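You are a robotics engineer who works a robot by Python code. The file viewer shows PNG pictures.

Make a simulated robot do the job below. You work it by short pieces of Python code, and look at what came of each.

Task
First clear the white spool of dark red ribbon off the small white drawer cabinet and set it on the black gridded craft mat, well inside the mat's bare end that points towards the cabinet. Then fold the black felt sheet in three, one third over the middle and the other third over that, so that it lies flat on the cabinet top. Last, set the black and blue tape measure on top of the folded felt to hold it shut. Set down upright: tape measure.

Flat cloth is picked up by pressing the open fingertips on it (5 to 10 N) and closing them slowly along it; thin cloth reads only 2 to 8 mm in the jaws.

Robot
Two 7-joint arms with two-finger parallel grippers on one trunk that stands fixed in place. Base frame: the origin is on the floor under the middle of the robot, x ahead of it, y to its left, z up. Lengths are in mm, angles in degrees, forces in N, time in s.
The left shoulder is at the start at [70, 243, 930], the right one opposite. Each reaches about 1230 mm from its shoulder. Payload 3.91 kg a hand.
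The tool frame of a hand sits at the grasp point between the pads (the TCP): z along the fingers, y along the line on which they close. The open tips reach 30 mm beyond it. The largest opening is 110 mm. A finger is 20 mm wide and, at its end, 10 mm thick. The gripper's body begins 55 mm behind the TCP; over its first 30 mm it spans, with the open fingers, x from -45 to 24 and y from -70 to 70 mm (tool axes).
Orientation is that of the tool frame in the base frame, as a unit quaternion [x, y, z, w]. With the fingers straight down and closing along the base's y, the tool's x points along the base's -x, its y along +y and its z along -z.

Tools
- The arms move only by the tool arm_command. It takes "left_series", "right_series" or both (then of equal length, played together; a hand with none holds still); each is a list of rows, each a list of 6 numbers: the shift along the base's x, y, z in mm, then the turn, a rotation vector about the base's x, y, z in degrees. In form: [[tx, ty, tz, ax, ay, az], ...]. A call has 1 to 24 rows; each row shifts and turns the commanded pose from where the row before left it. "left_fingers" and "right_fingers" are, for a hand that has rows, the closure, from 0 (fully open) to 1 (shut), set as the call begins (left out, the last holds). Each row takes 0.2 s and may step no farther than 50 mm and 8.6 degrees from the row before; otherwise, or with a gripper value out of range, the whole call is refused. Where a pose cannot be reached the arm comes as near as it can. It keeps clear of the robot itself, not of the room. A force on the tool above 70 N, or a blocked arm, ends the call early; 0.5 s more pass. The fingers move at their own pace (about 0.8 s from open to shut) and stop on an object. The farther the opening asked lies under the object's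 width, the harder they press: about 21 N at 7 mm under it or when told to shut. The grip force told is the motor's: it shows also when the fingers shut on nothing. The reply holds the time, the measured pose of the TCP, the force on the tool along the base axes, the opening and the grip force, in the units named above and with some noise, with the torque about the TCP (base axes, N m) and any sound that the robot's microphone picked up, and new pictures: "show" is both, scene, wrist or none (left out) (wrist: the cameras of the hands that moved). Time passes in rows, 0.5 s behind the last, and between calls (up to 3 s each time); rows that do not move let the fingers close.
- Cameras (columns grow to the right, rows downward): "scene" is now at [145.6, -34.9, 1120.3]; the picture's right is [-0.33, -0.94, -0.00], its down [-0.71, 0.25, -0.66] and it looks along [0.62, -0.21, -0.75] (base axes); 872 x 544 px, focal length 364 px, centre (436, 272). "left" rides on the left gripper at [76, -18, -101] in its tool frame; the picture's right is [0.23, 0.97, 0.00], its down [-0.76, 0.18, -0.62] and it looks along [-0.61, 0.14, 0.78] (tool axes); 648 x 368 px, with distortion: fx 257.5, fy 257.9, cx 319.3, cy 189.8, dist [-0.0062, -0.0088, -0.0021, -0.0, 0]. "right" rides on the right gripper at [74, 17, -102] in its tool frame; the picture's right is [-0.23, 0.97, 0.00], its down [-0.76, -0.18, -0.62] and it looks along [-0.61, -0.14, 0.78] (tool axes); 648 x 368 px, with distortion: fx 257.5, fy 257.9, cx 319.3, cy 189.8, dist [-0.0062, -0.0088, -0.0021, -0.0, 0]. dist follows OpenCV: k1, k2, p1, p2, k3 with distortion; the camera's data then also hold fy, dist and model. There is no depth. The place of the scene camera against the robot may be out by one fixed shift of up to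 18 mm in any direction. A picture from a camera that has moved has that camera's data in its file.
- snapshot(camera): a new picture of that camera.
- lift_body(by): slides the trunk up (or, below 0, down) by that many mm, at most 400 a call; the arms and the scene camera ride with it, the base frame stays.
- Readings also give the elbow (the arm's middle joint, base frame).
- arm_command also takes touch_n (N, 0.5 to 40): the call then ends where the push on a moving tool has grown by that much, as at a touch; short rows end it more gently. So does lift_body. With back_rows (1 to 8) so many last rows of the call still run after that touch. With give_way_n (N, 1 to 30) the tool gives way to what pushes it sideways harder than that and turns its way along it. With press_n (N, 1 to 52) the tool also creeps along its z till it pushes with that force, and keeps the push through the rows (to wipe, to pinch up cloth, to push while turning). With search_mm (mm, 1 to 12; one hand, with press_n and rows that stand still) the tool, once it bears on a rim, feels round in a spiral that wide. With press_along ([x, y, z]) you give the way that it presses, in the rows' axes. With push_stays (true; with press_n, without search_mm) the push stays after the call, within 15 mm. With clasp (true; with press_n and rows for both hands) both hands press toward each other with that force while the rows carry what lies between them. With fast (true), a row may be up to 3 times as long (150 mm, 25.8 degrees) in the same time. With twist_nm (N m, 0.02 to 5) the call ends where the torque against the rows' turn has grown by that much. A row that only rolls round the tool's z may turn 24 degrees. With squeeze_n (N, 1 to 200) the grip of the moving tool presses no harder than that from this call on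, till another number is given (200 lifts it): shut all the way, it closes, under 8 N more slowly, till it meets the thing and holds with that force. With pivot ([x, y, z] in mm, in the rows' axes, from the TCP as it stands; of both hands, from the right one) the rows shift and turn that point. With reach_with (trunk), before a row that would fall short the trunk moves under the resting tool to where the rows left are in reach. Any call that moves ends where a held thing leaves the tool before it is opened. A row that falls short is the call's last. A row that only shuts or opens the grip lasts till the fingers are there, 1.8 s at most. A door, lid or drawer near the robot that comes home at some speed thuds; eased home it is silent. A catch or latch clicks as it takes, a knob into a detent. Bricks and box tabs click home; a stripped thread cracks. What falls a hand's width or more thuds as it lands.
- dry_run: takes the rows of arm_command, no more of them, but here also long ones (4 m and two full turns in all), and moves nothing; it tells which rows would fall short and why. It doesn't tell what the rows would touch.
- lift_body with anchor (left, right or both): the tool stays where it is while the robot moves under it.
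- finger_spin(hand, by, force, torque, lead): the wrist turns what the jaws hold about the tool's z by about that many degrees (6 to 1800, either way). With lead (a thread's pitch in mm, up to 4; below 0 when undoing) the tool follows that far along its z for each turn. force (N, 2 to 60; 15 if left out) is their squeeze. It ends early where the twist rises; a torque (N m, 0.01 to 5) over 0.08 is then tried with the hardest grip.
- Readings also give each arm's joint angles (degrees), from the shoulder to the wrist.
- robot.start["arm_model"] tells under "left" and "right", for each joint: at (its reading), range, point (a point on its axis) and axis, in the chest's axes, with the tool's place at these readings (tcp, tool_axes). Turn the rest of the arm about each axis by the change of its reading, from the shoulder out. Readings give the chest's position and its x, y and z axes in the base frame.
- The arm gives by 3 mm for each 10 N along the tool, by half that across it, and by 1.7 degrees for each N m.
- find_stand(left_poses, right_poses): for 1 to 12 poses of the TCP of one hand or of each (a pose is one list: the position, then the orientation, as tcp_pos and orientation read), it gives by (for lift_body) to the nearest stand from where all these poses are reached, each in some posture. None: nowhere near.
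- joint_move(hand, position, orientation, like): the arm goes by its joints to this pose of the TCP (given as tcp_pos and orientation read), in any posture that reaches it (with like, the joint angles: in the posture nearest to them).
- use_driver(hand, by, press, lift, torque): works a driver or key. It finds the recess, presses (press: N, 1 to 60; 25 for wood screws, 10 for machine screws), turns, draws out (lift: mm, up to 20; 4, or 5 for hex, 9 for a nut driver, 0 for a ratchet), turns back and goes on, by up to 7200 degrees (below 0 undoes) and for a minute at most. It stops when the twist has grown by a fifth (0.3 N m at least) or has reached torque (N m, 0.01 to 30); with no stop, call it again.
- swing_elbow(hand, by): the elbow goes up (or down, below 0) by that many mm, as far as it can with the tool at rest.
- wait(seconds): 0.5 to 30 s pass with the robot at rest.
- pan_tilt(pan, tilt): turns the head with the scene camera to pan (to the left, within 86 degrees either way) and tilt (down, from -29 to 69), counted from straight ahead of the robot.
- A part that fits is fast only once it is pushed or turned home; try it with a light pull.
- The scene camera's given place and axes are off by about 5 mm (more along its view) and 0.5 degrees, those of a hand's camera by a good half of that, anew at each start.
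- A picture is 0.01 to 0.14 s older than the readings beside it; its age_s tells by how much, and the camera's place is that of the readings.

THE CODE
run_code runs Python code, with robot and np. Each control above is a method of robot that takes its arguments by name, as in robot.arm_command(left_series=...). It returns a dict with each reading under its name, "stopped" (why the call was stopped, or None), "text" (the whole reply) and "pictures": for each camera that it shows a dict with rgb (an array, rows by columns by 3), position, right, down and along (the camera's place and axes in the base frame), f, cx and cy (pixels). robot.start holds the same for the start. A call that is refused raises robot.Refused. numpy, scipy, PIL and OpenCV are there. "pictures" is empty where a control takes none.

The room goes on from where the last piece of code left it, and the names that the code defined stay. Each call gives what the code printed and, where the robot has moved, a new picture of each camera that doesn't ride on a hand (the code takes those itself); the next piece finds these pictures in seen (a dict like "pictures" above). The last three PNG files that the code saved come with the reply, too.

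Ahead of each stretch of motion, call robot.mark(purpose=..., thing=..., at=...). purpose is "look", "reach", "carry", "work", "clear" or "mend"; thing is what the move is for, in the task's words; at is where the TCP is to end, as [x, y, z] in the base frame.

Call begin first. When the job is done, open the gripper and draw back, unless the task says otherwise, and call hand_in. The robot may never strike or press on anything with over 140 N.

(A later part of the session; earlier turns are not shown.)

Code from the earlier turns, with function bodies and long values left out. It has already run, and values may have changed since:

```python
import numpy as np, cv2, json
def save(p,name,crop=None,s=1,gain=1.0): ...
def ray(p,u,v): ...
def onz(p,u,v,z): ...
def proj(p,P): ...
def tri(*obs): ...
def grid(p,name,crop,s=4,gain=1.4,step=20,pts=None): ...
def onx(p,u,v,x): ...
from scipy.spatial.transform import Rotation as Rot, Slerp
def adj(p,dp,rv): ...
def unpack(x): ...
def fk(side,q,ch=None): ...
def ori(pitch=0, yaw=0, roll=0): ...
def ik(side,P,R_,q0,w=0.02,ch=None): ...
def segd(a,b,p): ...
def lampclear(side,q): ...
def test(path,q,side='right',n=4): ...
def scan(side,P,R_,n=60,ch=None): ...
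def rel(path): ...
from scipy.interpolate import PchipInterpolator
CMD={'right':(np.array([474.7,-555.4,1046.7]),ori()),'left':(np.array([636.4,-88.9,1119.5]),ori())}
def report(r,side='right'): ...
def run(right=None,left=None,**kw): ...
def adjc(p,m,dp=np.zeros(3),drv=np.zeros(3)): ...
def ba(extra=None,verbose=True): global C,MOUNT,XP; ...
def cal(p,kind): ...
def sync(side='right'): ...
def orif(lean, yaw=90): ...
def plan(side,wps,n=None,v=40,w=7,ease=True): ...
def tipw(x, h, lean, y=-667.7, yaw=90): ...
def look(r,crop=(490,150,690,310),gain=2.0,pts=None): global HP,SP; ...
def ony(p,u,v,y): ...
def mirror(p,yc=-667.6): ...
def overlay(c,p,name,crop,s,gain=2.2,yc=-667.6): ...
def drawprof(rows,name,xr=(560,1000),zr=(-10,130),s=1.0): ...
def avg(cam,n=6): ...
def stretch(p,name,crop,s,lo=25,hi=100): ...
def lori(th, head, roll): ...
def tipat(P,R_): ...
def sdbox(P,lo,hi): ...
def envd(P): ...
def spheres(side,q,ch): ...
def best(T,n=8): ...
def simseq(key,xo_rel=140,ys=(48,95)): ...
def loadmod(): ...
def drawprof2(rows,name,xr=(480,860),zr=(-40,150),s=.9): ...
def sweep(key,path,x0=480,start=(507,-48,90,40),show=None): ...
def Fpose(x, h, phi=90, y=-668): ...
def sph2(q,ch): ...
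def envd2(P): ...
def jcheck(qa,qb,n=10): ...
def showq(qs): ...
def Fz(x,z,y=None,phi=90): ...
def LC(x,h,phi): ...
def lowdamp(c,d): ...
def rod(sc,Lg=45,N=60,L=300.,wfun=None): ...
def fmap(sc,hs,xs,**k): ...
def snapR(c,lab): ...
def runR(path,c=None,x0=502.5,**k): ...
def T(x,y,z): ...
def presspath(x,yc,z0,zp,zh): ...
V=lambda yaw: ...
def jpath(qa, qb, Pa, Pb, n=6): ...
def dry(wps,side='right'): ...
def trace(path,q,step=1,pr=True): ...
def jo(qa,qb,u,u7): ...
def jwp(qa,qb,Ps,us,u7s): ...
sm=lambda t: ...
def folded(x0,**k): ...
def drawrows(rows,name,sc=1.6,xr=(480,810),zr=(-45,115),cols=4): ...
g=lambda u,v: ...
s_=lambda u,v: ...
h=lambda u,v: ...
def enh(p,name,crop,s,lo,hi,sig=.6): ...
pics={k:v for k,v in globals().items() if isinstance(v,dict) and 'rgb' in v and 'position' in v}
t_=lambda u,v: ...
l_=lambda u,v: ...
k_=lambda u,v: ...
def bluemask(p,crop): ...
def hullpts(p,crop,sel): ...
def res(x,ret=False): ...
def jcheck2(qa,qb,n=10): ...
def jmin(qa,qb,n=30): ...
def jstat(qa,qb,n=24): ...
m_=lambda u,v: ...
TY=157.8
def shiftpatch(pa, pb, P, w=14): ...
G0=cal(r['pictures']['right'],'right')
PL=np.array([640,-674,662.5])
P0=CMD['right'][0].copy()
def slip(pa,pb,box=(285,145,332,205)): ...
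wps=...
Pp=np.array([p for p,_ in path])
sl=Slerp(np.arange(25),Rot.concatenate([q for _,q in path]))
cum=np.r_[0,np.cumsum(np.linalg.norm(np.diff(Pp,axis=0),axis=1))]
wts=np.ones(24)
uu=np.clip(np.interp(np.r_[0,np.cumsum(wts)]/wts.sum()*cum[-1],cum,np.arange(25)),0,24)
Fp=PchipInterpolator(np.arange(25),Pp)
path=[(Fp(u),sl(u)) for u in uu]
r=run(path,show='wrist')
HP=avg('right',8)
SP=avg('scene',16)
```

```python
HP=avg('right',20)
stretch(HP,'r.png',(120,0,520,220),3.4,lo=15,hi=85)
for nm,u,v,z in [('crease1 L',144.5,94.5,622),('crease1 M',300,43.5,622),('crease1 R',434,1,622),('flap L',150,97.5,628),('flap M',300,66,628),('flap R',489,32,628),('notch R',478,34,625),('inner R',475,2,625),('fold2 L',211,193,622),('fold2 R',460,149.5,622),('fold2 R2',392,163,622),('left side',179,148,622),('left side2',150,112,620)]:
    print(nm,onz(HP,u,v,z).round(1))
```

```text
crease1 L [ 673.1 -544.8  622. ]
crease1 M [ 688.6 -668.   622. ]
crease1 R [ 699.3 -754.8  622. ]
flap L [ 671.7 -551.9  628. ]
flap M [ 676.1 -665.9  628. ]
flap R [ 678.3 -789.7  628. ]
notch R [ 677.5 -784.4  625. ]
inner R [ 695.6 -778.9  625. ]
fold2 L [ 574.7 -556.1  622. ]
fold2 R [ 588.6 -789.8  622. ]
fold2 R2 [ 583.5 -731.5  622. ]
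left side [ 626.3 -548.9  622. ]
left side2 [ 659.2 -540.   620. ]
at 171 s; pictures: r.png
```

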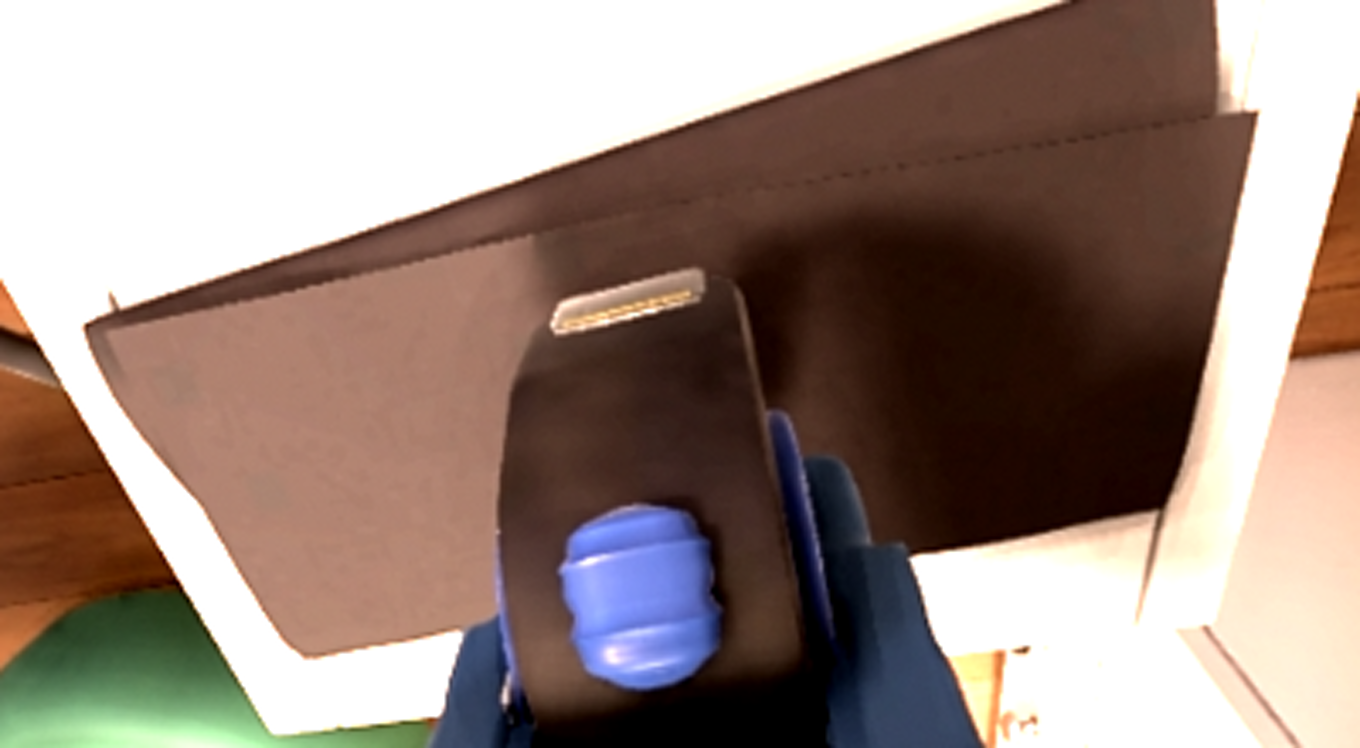

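```python
sync()
PL=np.array([637,-671,662.5])
r=run(plan('right',[(PL+[0,0,14],V(184))],v=15))
P0=CMD['right'][0].copy()
r=run([(P0-[0,0,z],V(184)) for z in (0,3,6,8.5,10.5,12,13.5,15,16.5,18)],touch_n=4.5,show='wrist'); print(r['right_ft_torque'])
HP=avg('right',6); SP=avg('scene',16); print(slip(G0,HP))
grid(HP,'r.png',(0,0,648,368),2,step=40,gain=1.8)
grid(SP,'a.png',(510,160,710,320),6,gain=2.0)
```

```text
right t 172.7 stop None tcp [636.0, -669.4, 676.9] cmd [ 637.  -671.   676.5] rot err [ 0.6 -0.1  0. ] F [0.0, -0.2, -2.0] gap 32.0 grip 21.1 
  q [85.9, 86.0, -92.9, 102.7, -91.4, 82.7, 12.8] elbow [145.9, -776.4, 931.8] chest [3.9, -1.3, 937.4]
   right joints allow a turn about the tool's z of [150.0, -180.0]
right t 175.2 stop stopped in row 9 (right hand): the force on the tool changed by as much as was asked; the commanded pose now lies on the row's line, as far along as the tool got tcp [635.3, -671.2, 661.4] cmd [ 635.3 -671.2  661.4] rot err [0. 0. 0.] F [0.7, -0.2, -1.9] gap 32.0 grip 21.0 
  q [84.6, 85.8, -93.1, 102.3, -91.8, 81.2, 12.6] elbow [143.8, -779.2, 928.3] chest [3.9, -1.2, 937.4]
   right joints allow a turn about the tool's z of [160.0, -180.0]
   stopped in row 9 (right hand) the force on the tool changed by as much as was asked; the commanded pose now lies on the row's line, as far along as the tool got
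[0.02, 0.01, 0.0]
(array([-0.25, -0.23], dtype=float32), 0.99)
at 175 s; pictures: scene, r.png, a.png
```

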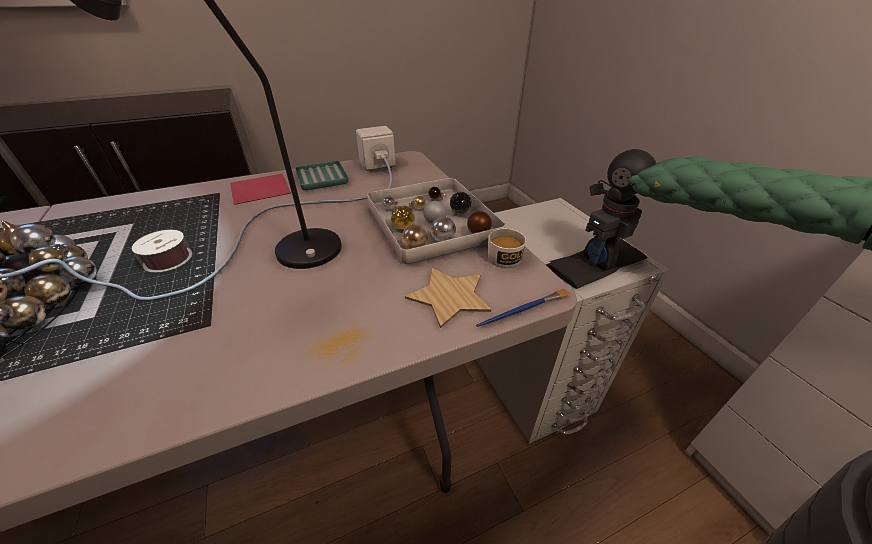

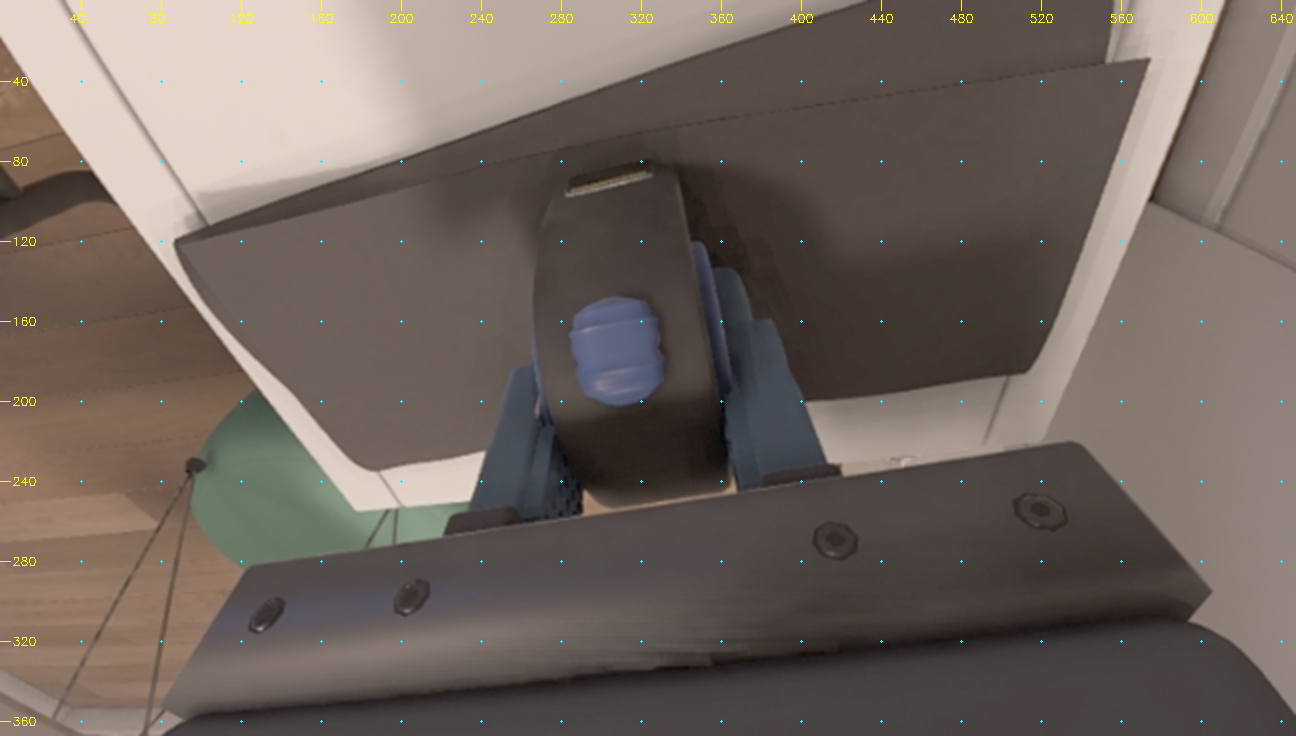

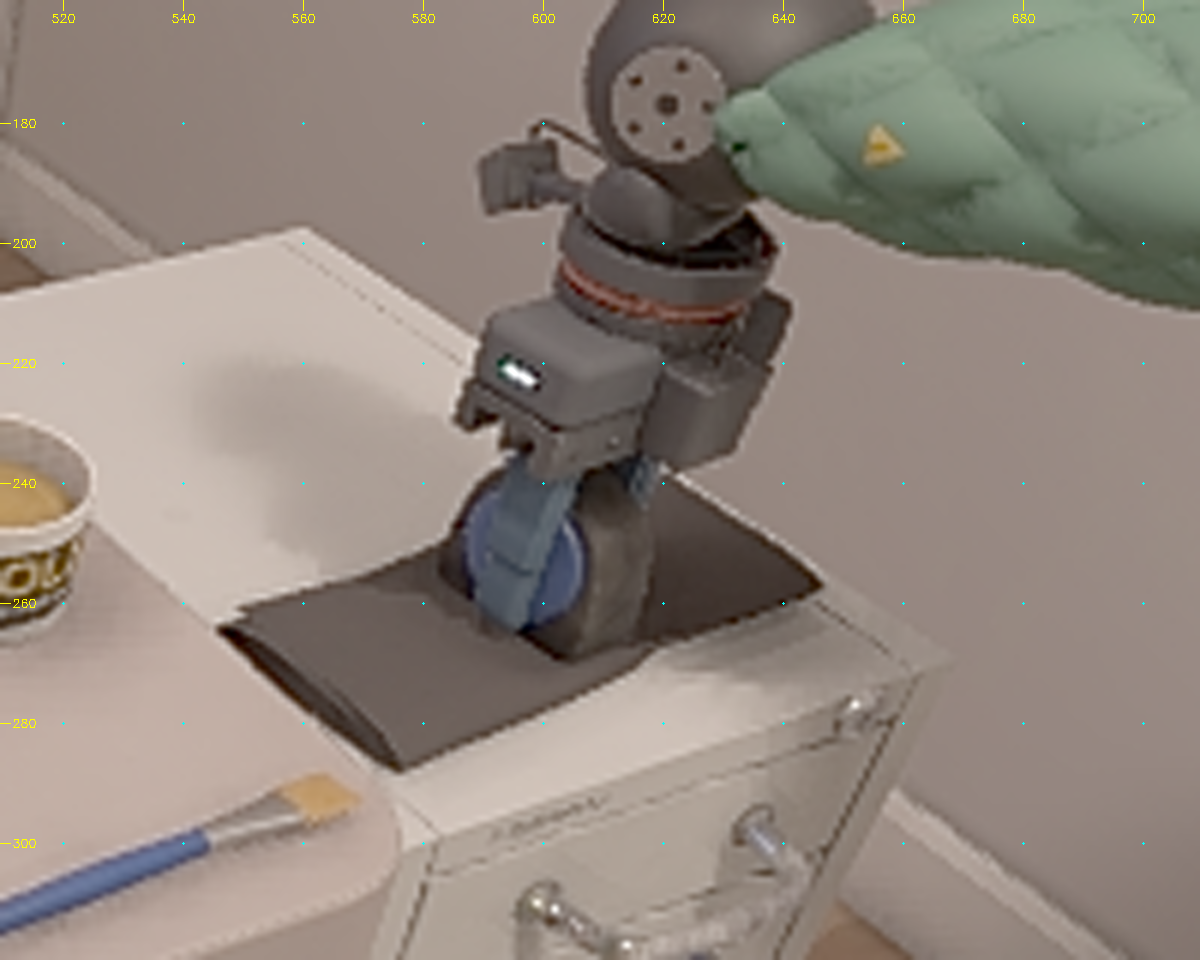

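```python
robot.mark(purpose='clear',thing='black and blue tape measure',at=[560,-674,830])
r=run([CMD['right']]*3,right_fingers=0.48,show='wrist')
HP=avg('right',6); SP=avg('scene',16); print(slip(G0,HP))
grid(HP,'r.png',(0,0,648,368),2,step=40,gain=1.8)
grid(SP,'a.png',(510,160,710,320),6,gain=2.0)
```

```text
right t 176.1 stop None tcp [635.7, -669.8, 660.4] cmd [ 635.3 -671.2  661.4] rot err [0. 0. 0.] F [-0.2, 0.1, -0.4] gap 57.0 grip 0.1 
  q [84.5, 85.8, -93.2, 102.3, -91.8, 81.1, 12.6] elbow [143.8, -779.2, 928.3] chest [3.8, -1.1, 937.4]
   left_mean force [0.18, -0.1, 0.22]
   right_mean force [0.05, 0.35, -0.26]
   right joints allow a turn about the tool's z of [160.0, -180.0]
(array([-1.31,  0.06], dtype=float32), 0.989)
at 176 s; pictures: scene, r.png, a.png
```

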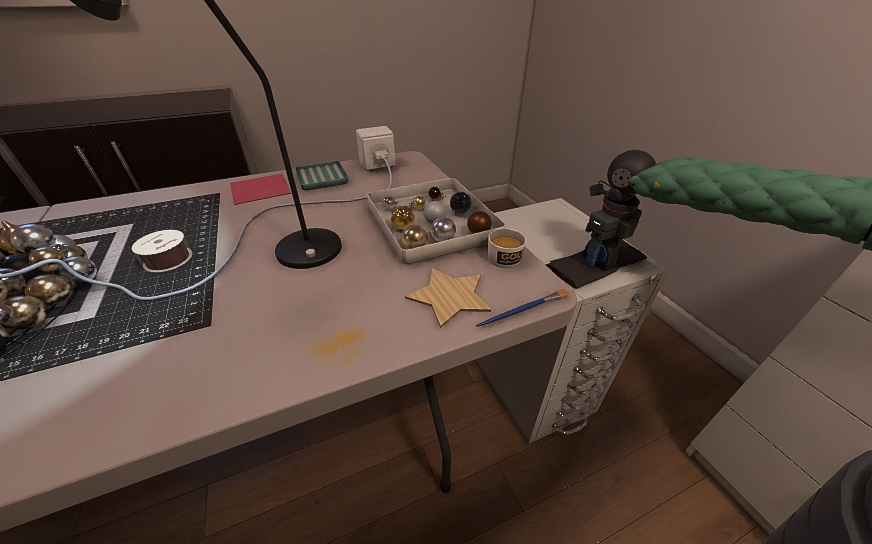

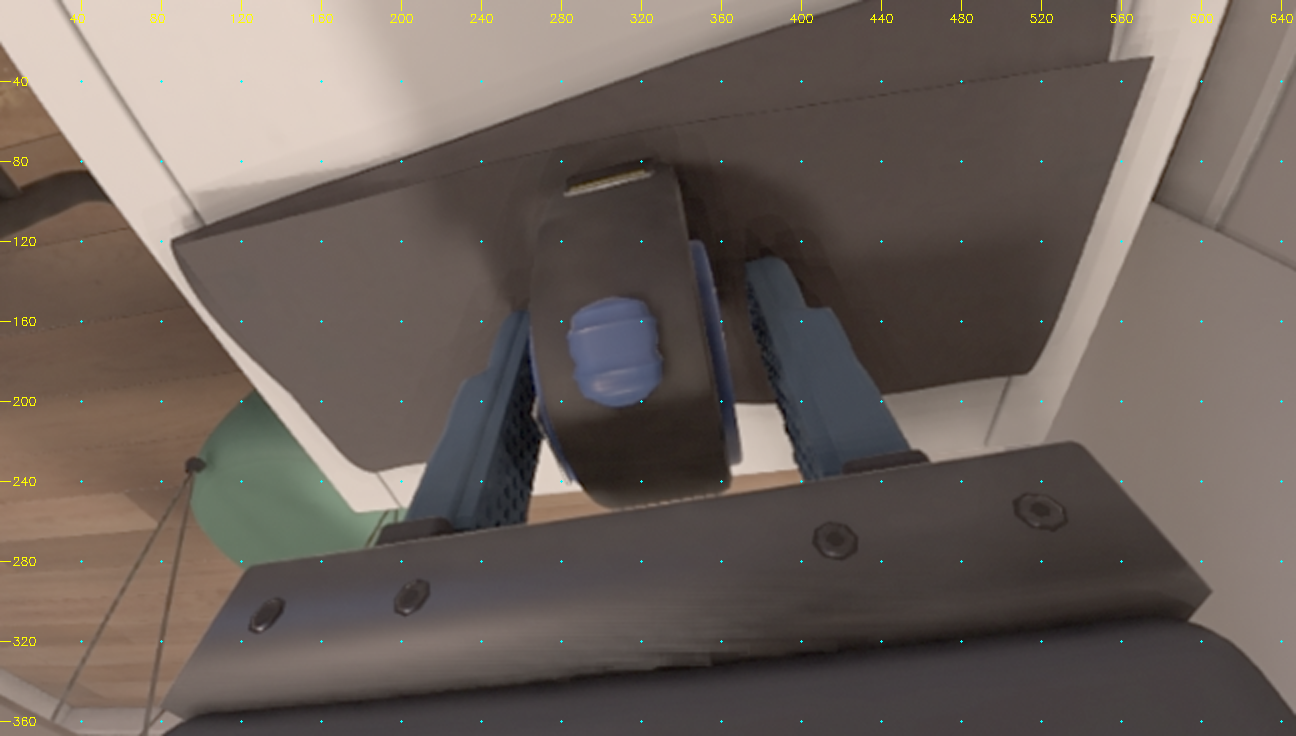

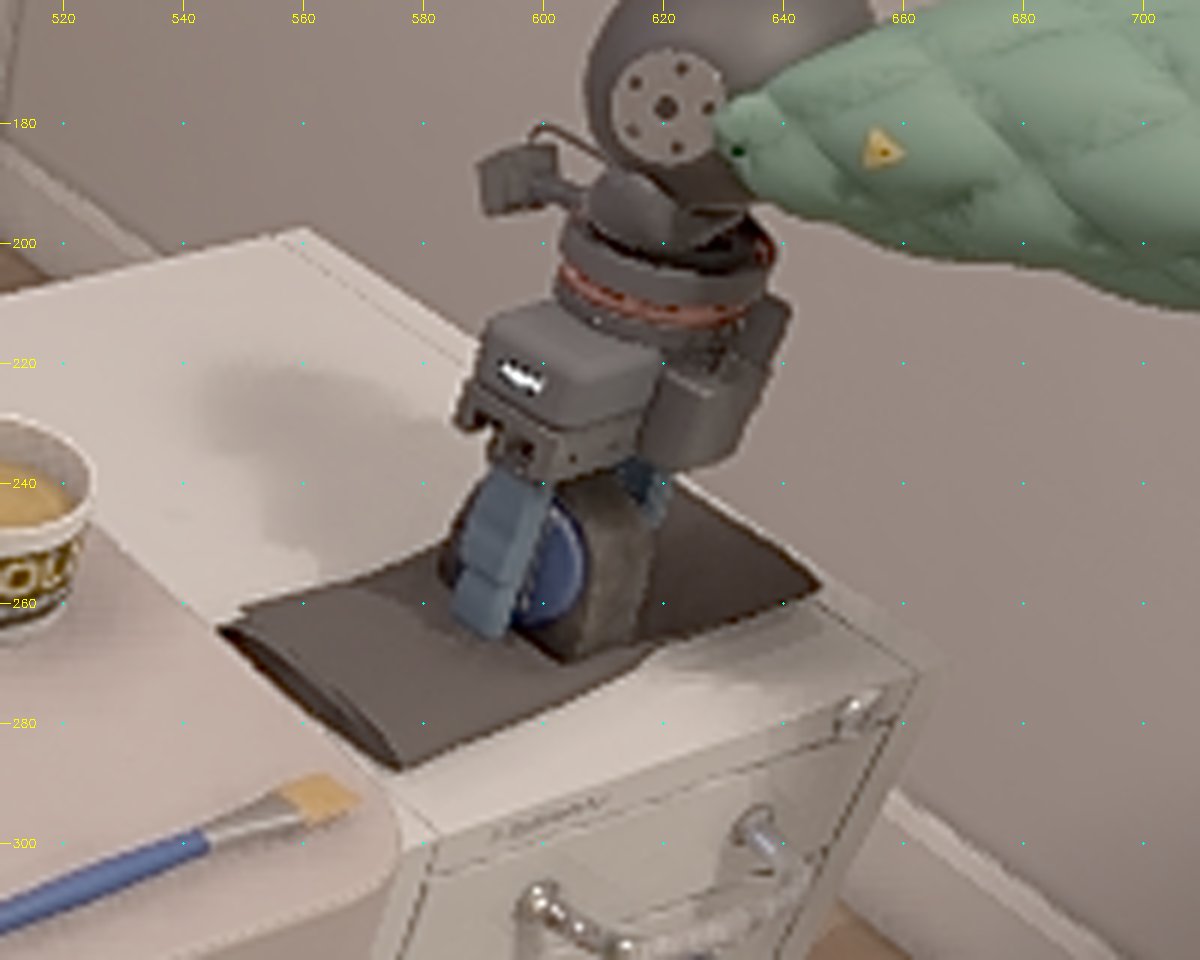

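```python
robot.mark(purpose='clear',thing='black and blue tape measure',at=[640,-671,840])
P0=CMD['right'][0].copy(); R0=CMD['right'][1]
r=run([(P0+[0,0,z],R0) for z in (0,6,20,42,68)])
r=run(plan('right',[((640,-671,840),R0)],v=30),right_fingers=0.0,show='wrist')
HP=avg('right',16); SP=avg('scene',30)
grid(HP,'r.png',(120,0,520,260),3,step=40,gain=1.9)
grid(SP,'a.png',(530,205,680,305),8,gain=2.1)
save(SP,'s.png',s=1.5,gain=1.3)
```

```text
right t 177.4 stop None tcp [634.6, -671.4, 728.8] cmd [ 635.3 -671.2  729.4] rot err [ 0.   0.  -0.1] F [0.5, -0.4, -0.1] gap 57.0 grip 0.1 
  q [87.7, 86.4, -88.4, 102.9, -89.9, 88.8, 12.5] elbow [141.2, -780.4, 929.5] chest [4.8, -1.0, 928.9]
   right joints allow a turn about the tool's z of [160.0, -180.0]
right t 179.0 stop None tcp [639.7, -672.7, 839.8] cmd [ 640. -671.  840.] rot err [-0.2 -0.1 -0.1] F [-0.3, -0.2, -1.0] gap 109.7 grip 0.1 
  q [92.1, 85.0, -81.0, 101.4, -87.5, 100.3, 12.7] elbow [154.1, -776.7, 940.1] chest [4.8, -0.9, 928.9]
   right joints allow a turn about the tool's z of [160.0, -180.0]
at 179 s; pictures: scene, r.png, a.png, s.png
```

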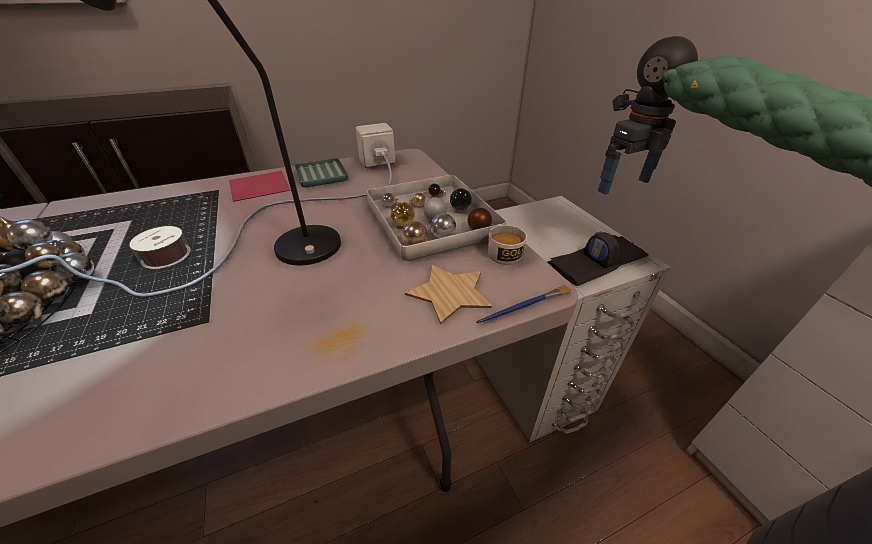

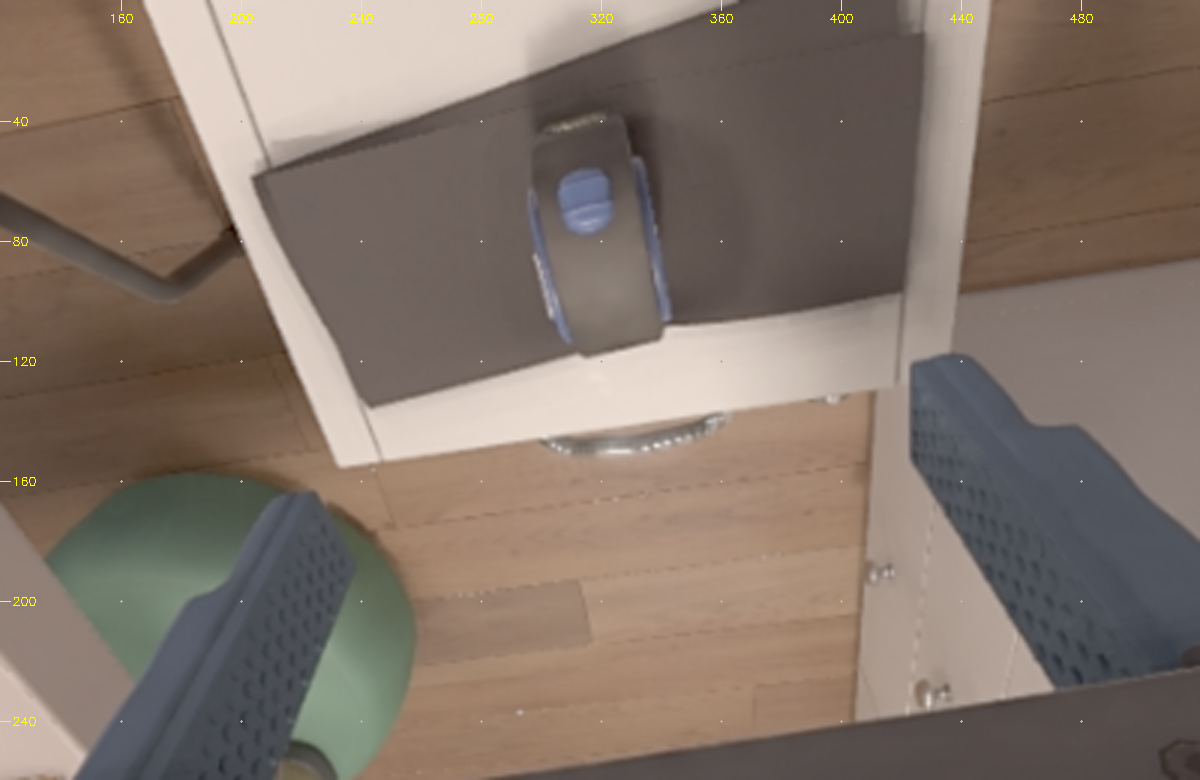

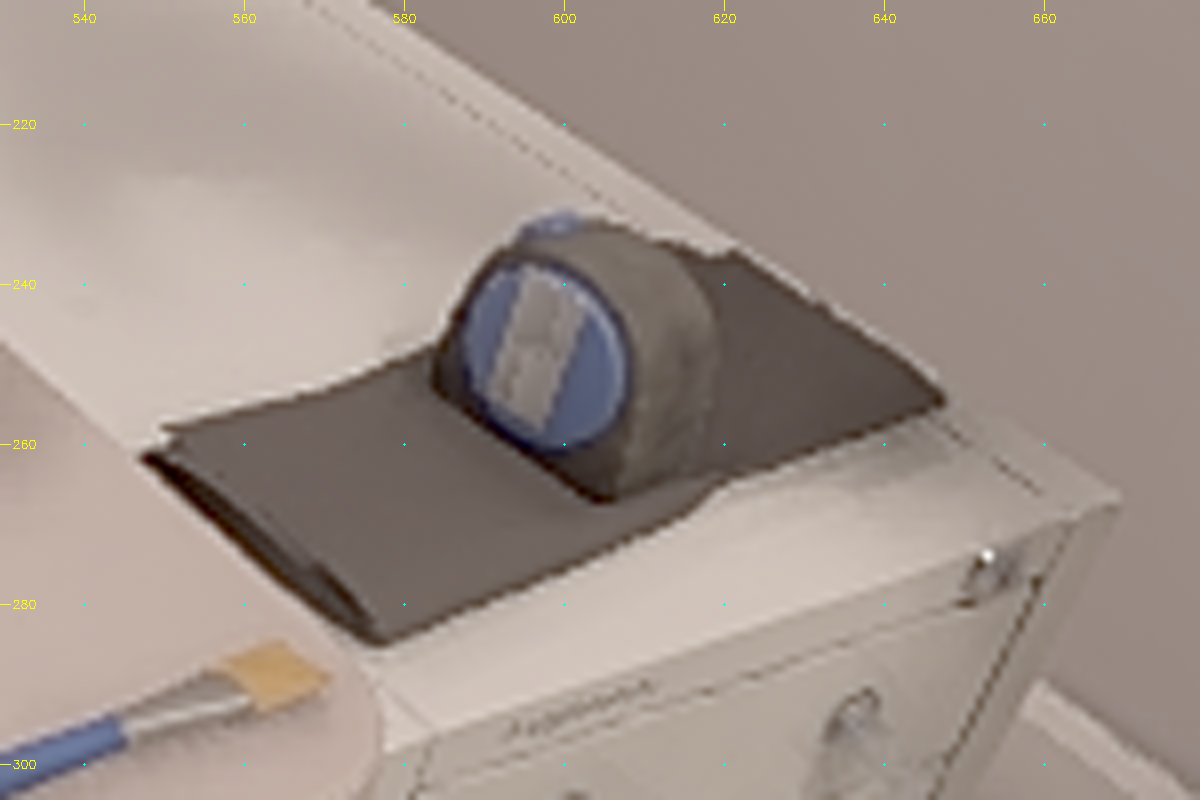

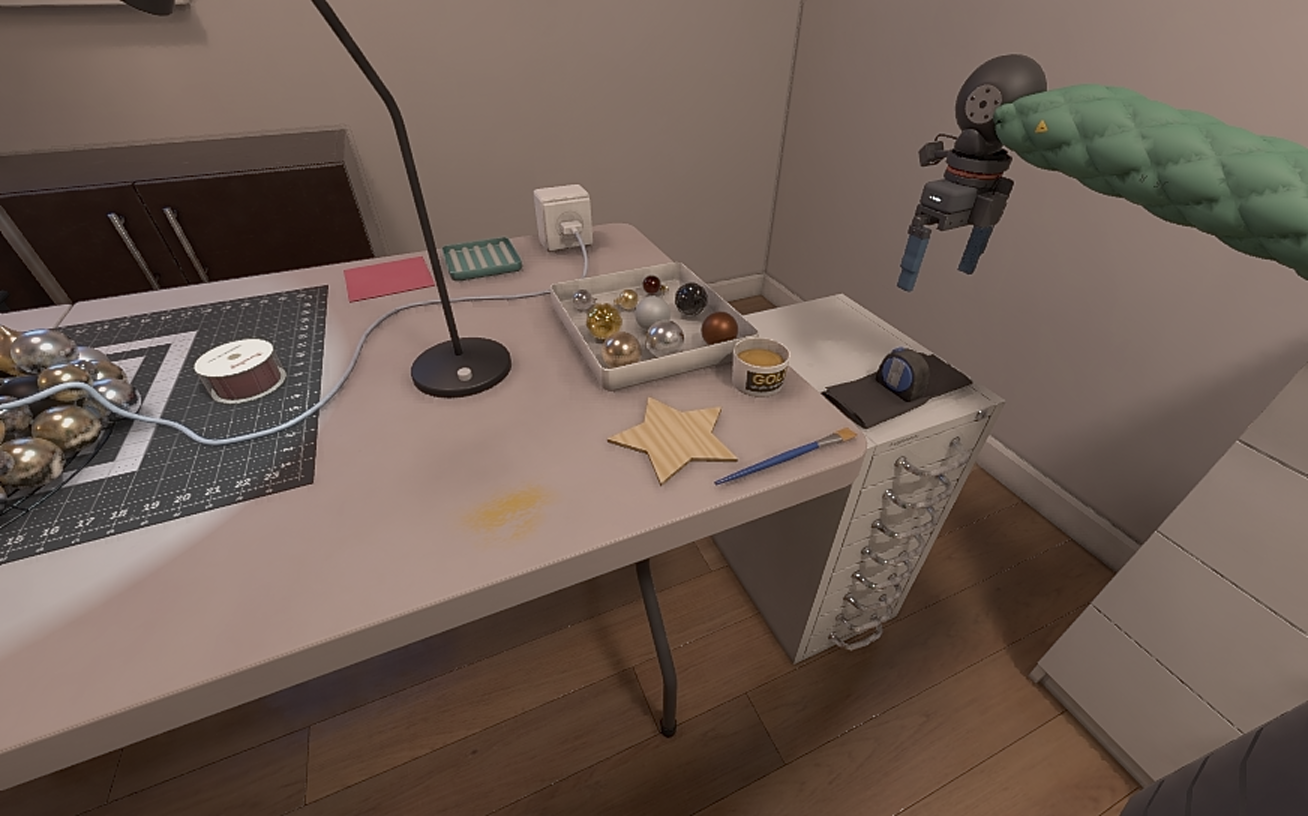

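```python
hh=lambda u,v:(120+u/3-.5,v/3-.5); ss=lambda u,v:(530+u/8-.5,205+v/8-.5)
print('flap L',tri((HP,*hh(263,178)),(SP,*ss(160,429))))
print('flap R',tri((HP,*hh(924,34)),(SP,*ss(735,250))))
print('fold2 L',tri((HP,*hh(371,407)),(SP,*ss(383,646))))
print('fold2 R',tri((HP,*hh(903,292)),(SP,*ss(946,402))))
print('crease1 L',tri((HP,*hh(252,177)),(SP,*ss(138,457))))
print('button',tri((HP,*hh(586,200)),(SP,*ss(550,224))))
print('mat edge',onz(SP,218.5,191,742).round(),onz(SP,209,322,742).round(),'spool top',onz(SP,156,239,780).round())
S0=pics['S0c']
for nm,uv,z in (('cup',(506,238),785),('star',(450,292),746),('brush',(525,303),744),('lamp',(308,243),755),('tray',(436,215),770),('card',(258,186),741),('dish',(321,171),750)):
    P=onz(SP,*uv,z); u0=proj(cal(pics['S0'],'scene'),P)
    try: print(nm,P.round(),shiftpatch(cal(pics['S0'],'scene'),SP,P,14))
    except Exception as e: print(nm,'no match',u0.round())
save(pics['S0'],'s0.png',s=1.5,gain=1.3)
```

```text
flap L (array([ 674.9, -555. ,  636.2]), [1.3, 1.3])
flap R (array([ 681.3, -784.2,  637.6]), [1.6, 1.6])
fold2 L (array([ 579.4, -559.1,  626.8]), [1.7, 1.7])
fold2 R (array([ 596.9, -784.3,  634.3]), [2.1, 2.1])
crease1 L (array([ 674.5, -548.2,  628.5]), [0.8, 0.8])
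button (array([ 660.4, -670.8,  687. ]), [1.7, 1.7])
mat edge [1104.  122.  742.] [633. 123. 742.] spool top [847. 203. 780.]
cup [ 601. -366.  785.] (array([ 0.55, -0.86], dtype=float32), 0.684)
star [ 549. -233.  746.] (array([-0.22, -0.76], dtype=float32), 0.745)
brush [ 481. -332.  744.] (array([-0.75,  0.16], dtype=float32), 0.93)
lamp [770. -43. 755.] (array([ 0.41, -0.22], dtype=float32), 0.983)
tray [ 749. -295.  770.] (array([ 0.45, -0.36], dtype=float32), 0.925)
card [1099.   34.  741.] (array([ 0.73, -0.97], dtype=float32), 0.752)
dish [1110. -124.  750.] (array([ 0.41, -0.09], dtype=float32), 0.867)
at 179 s; pictures: s0.png
```

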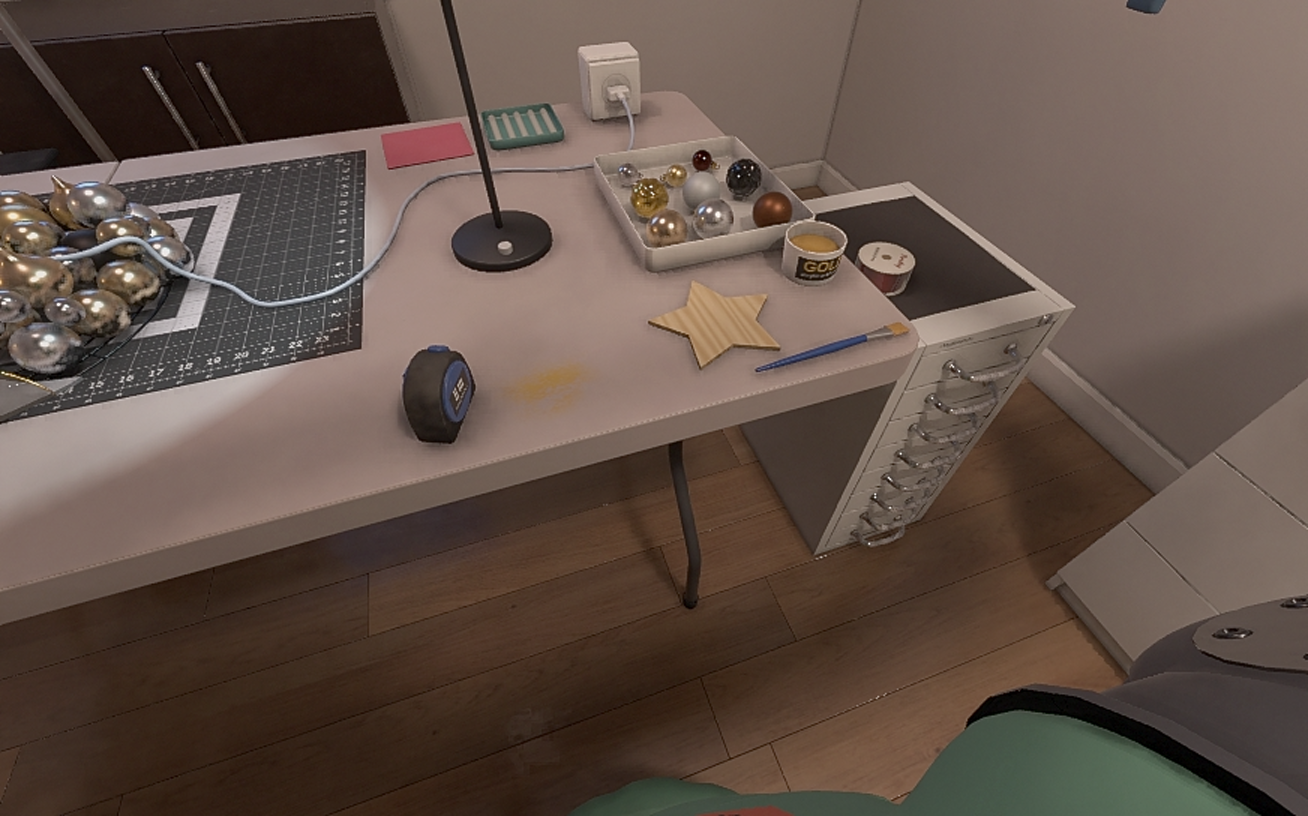

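Request:
hand_in()

```text
Handed in.
```

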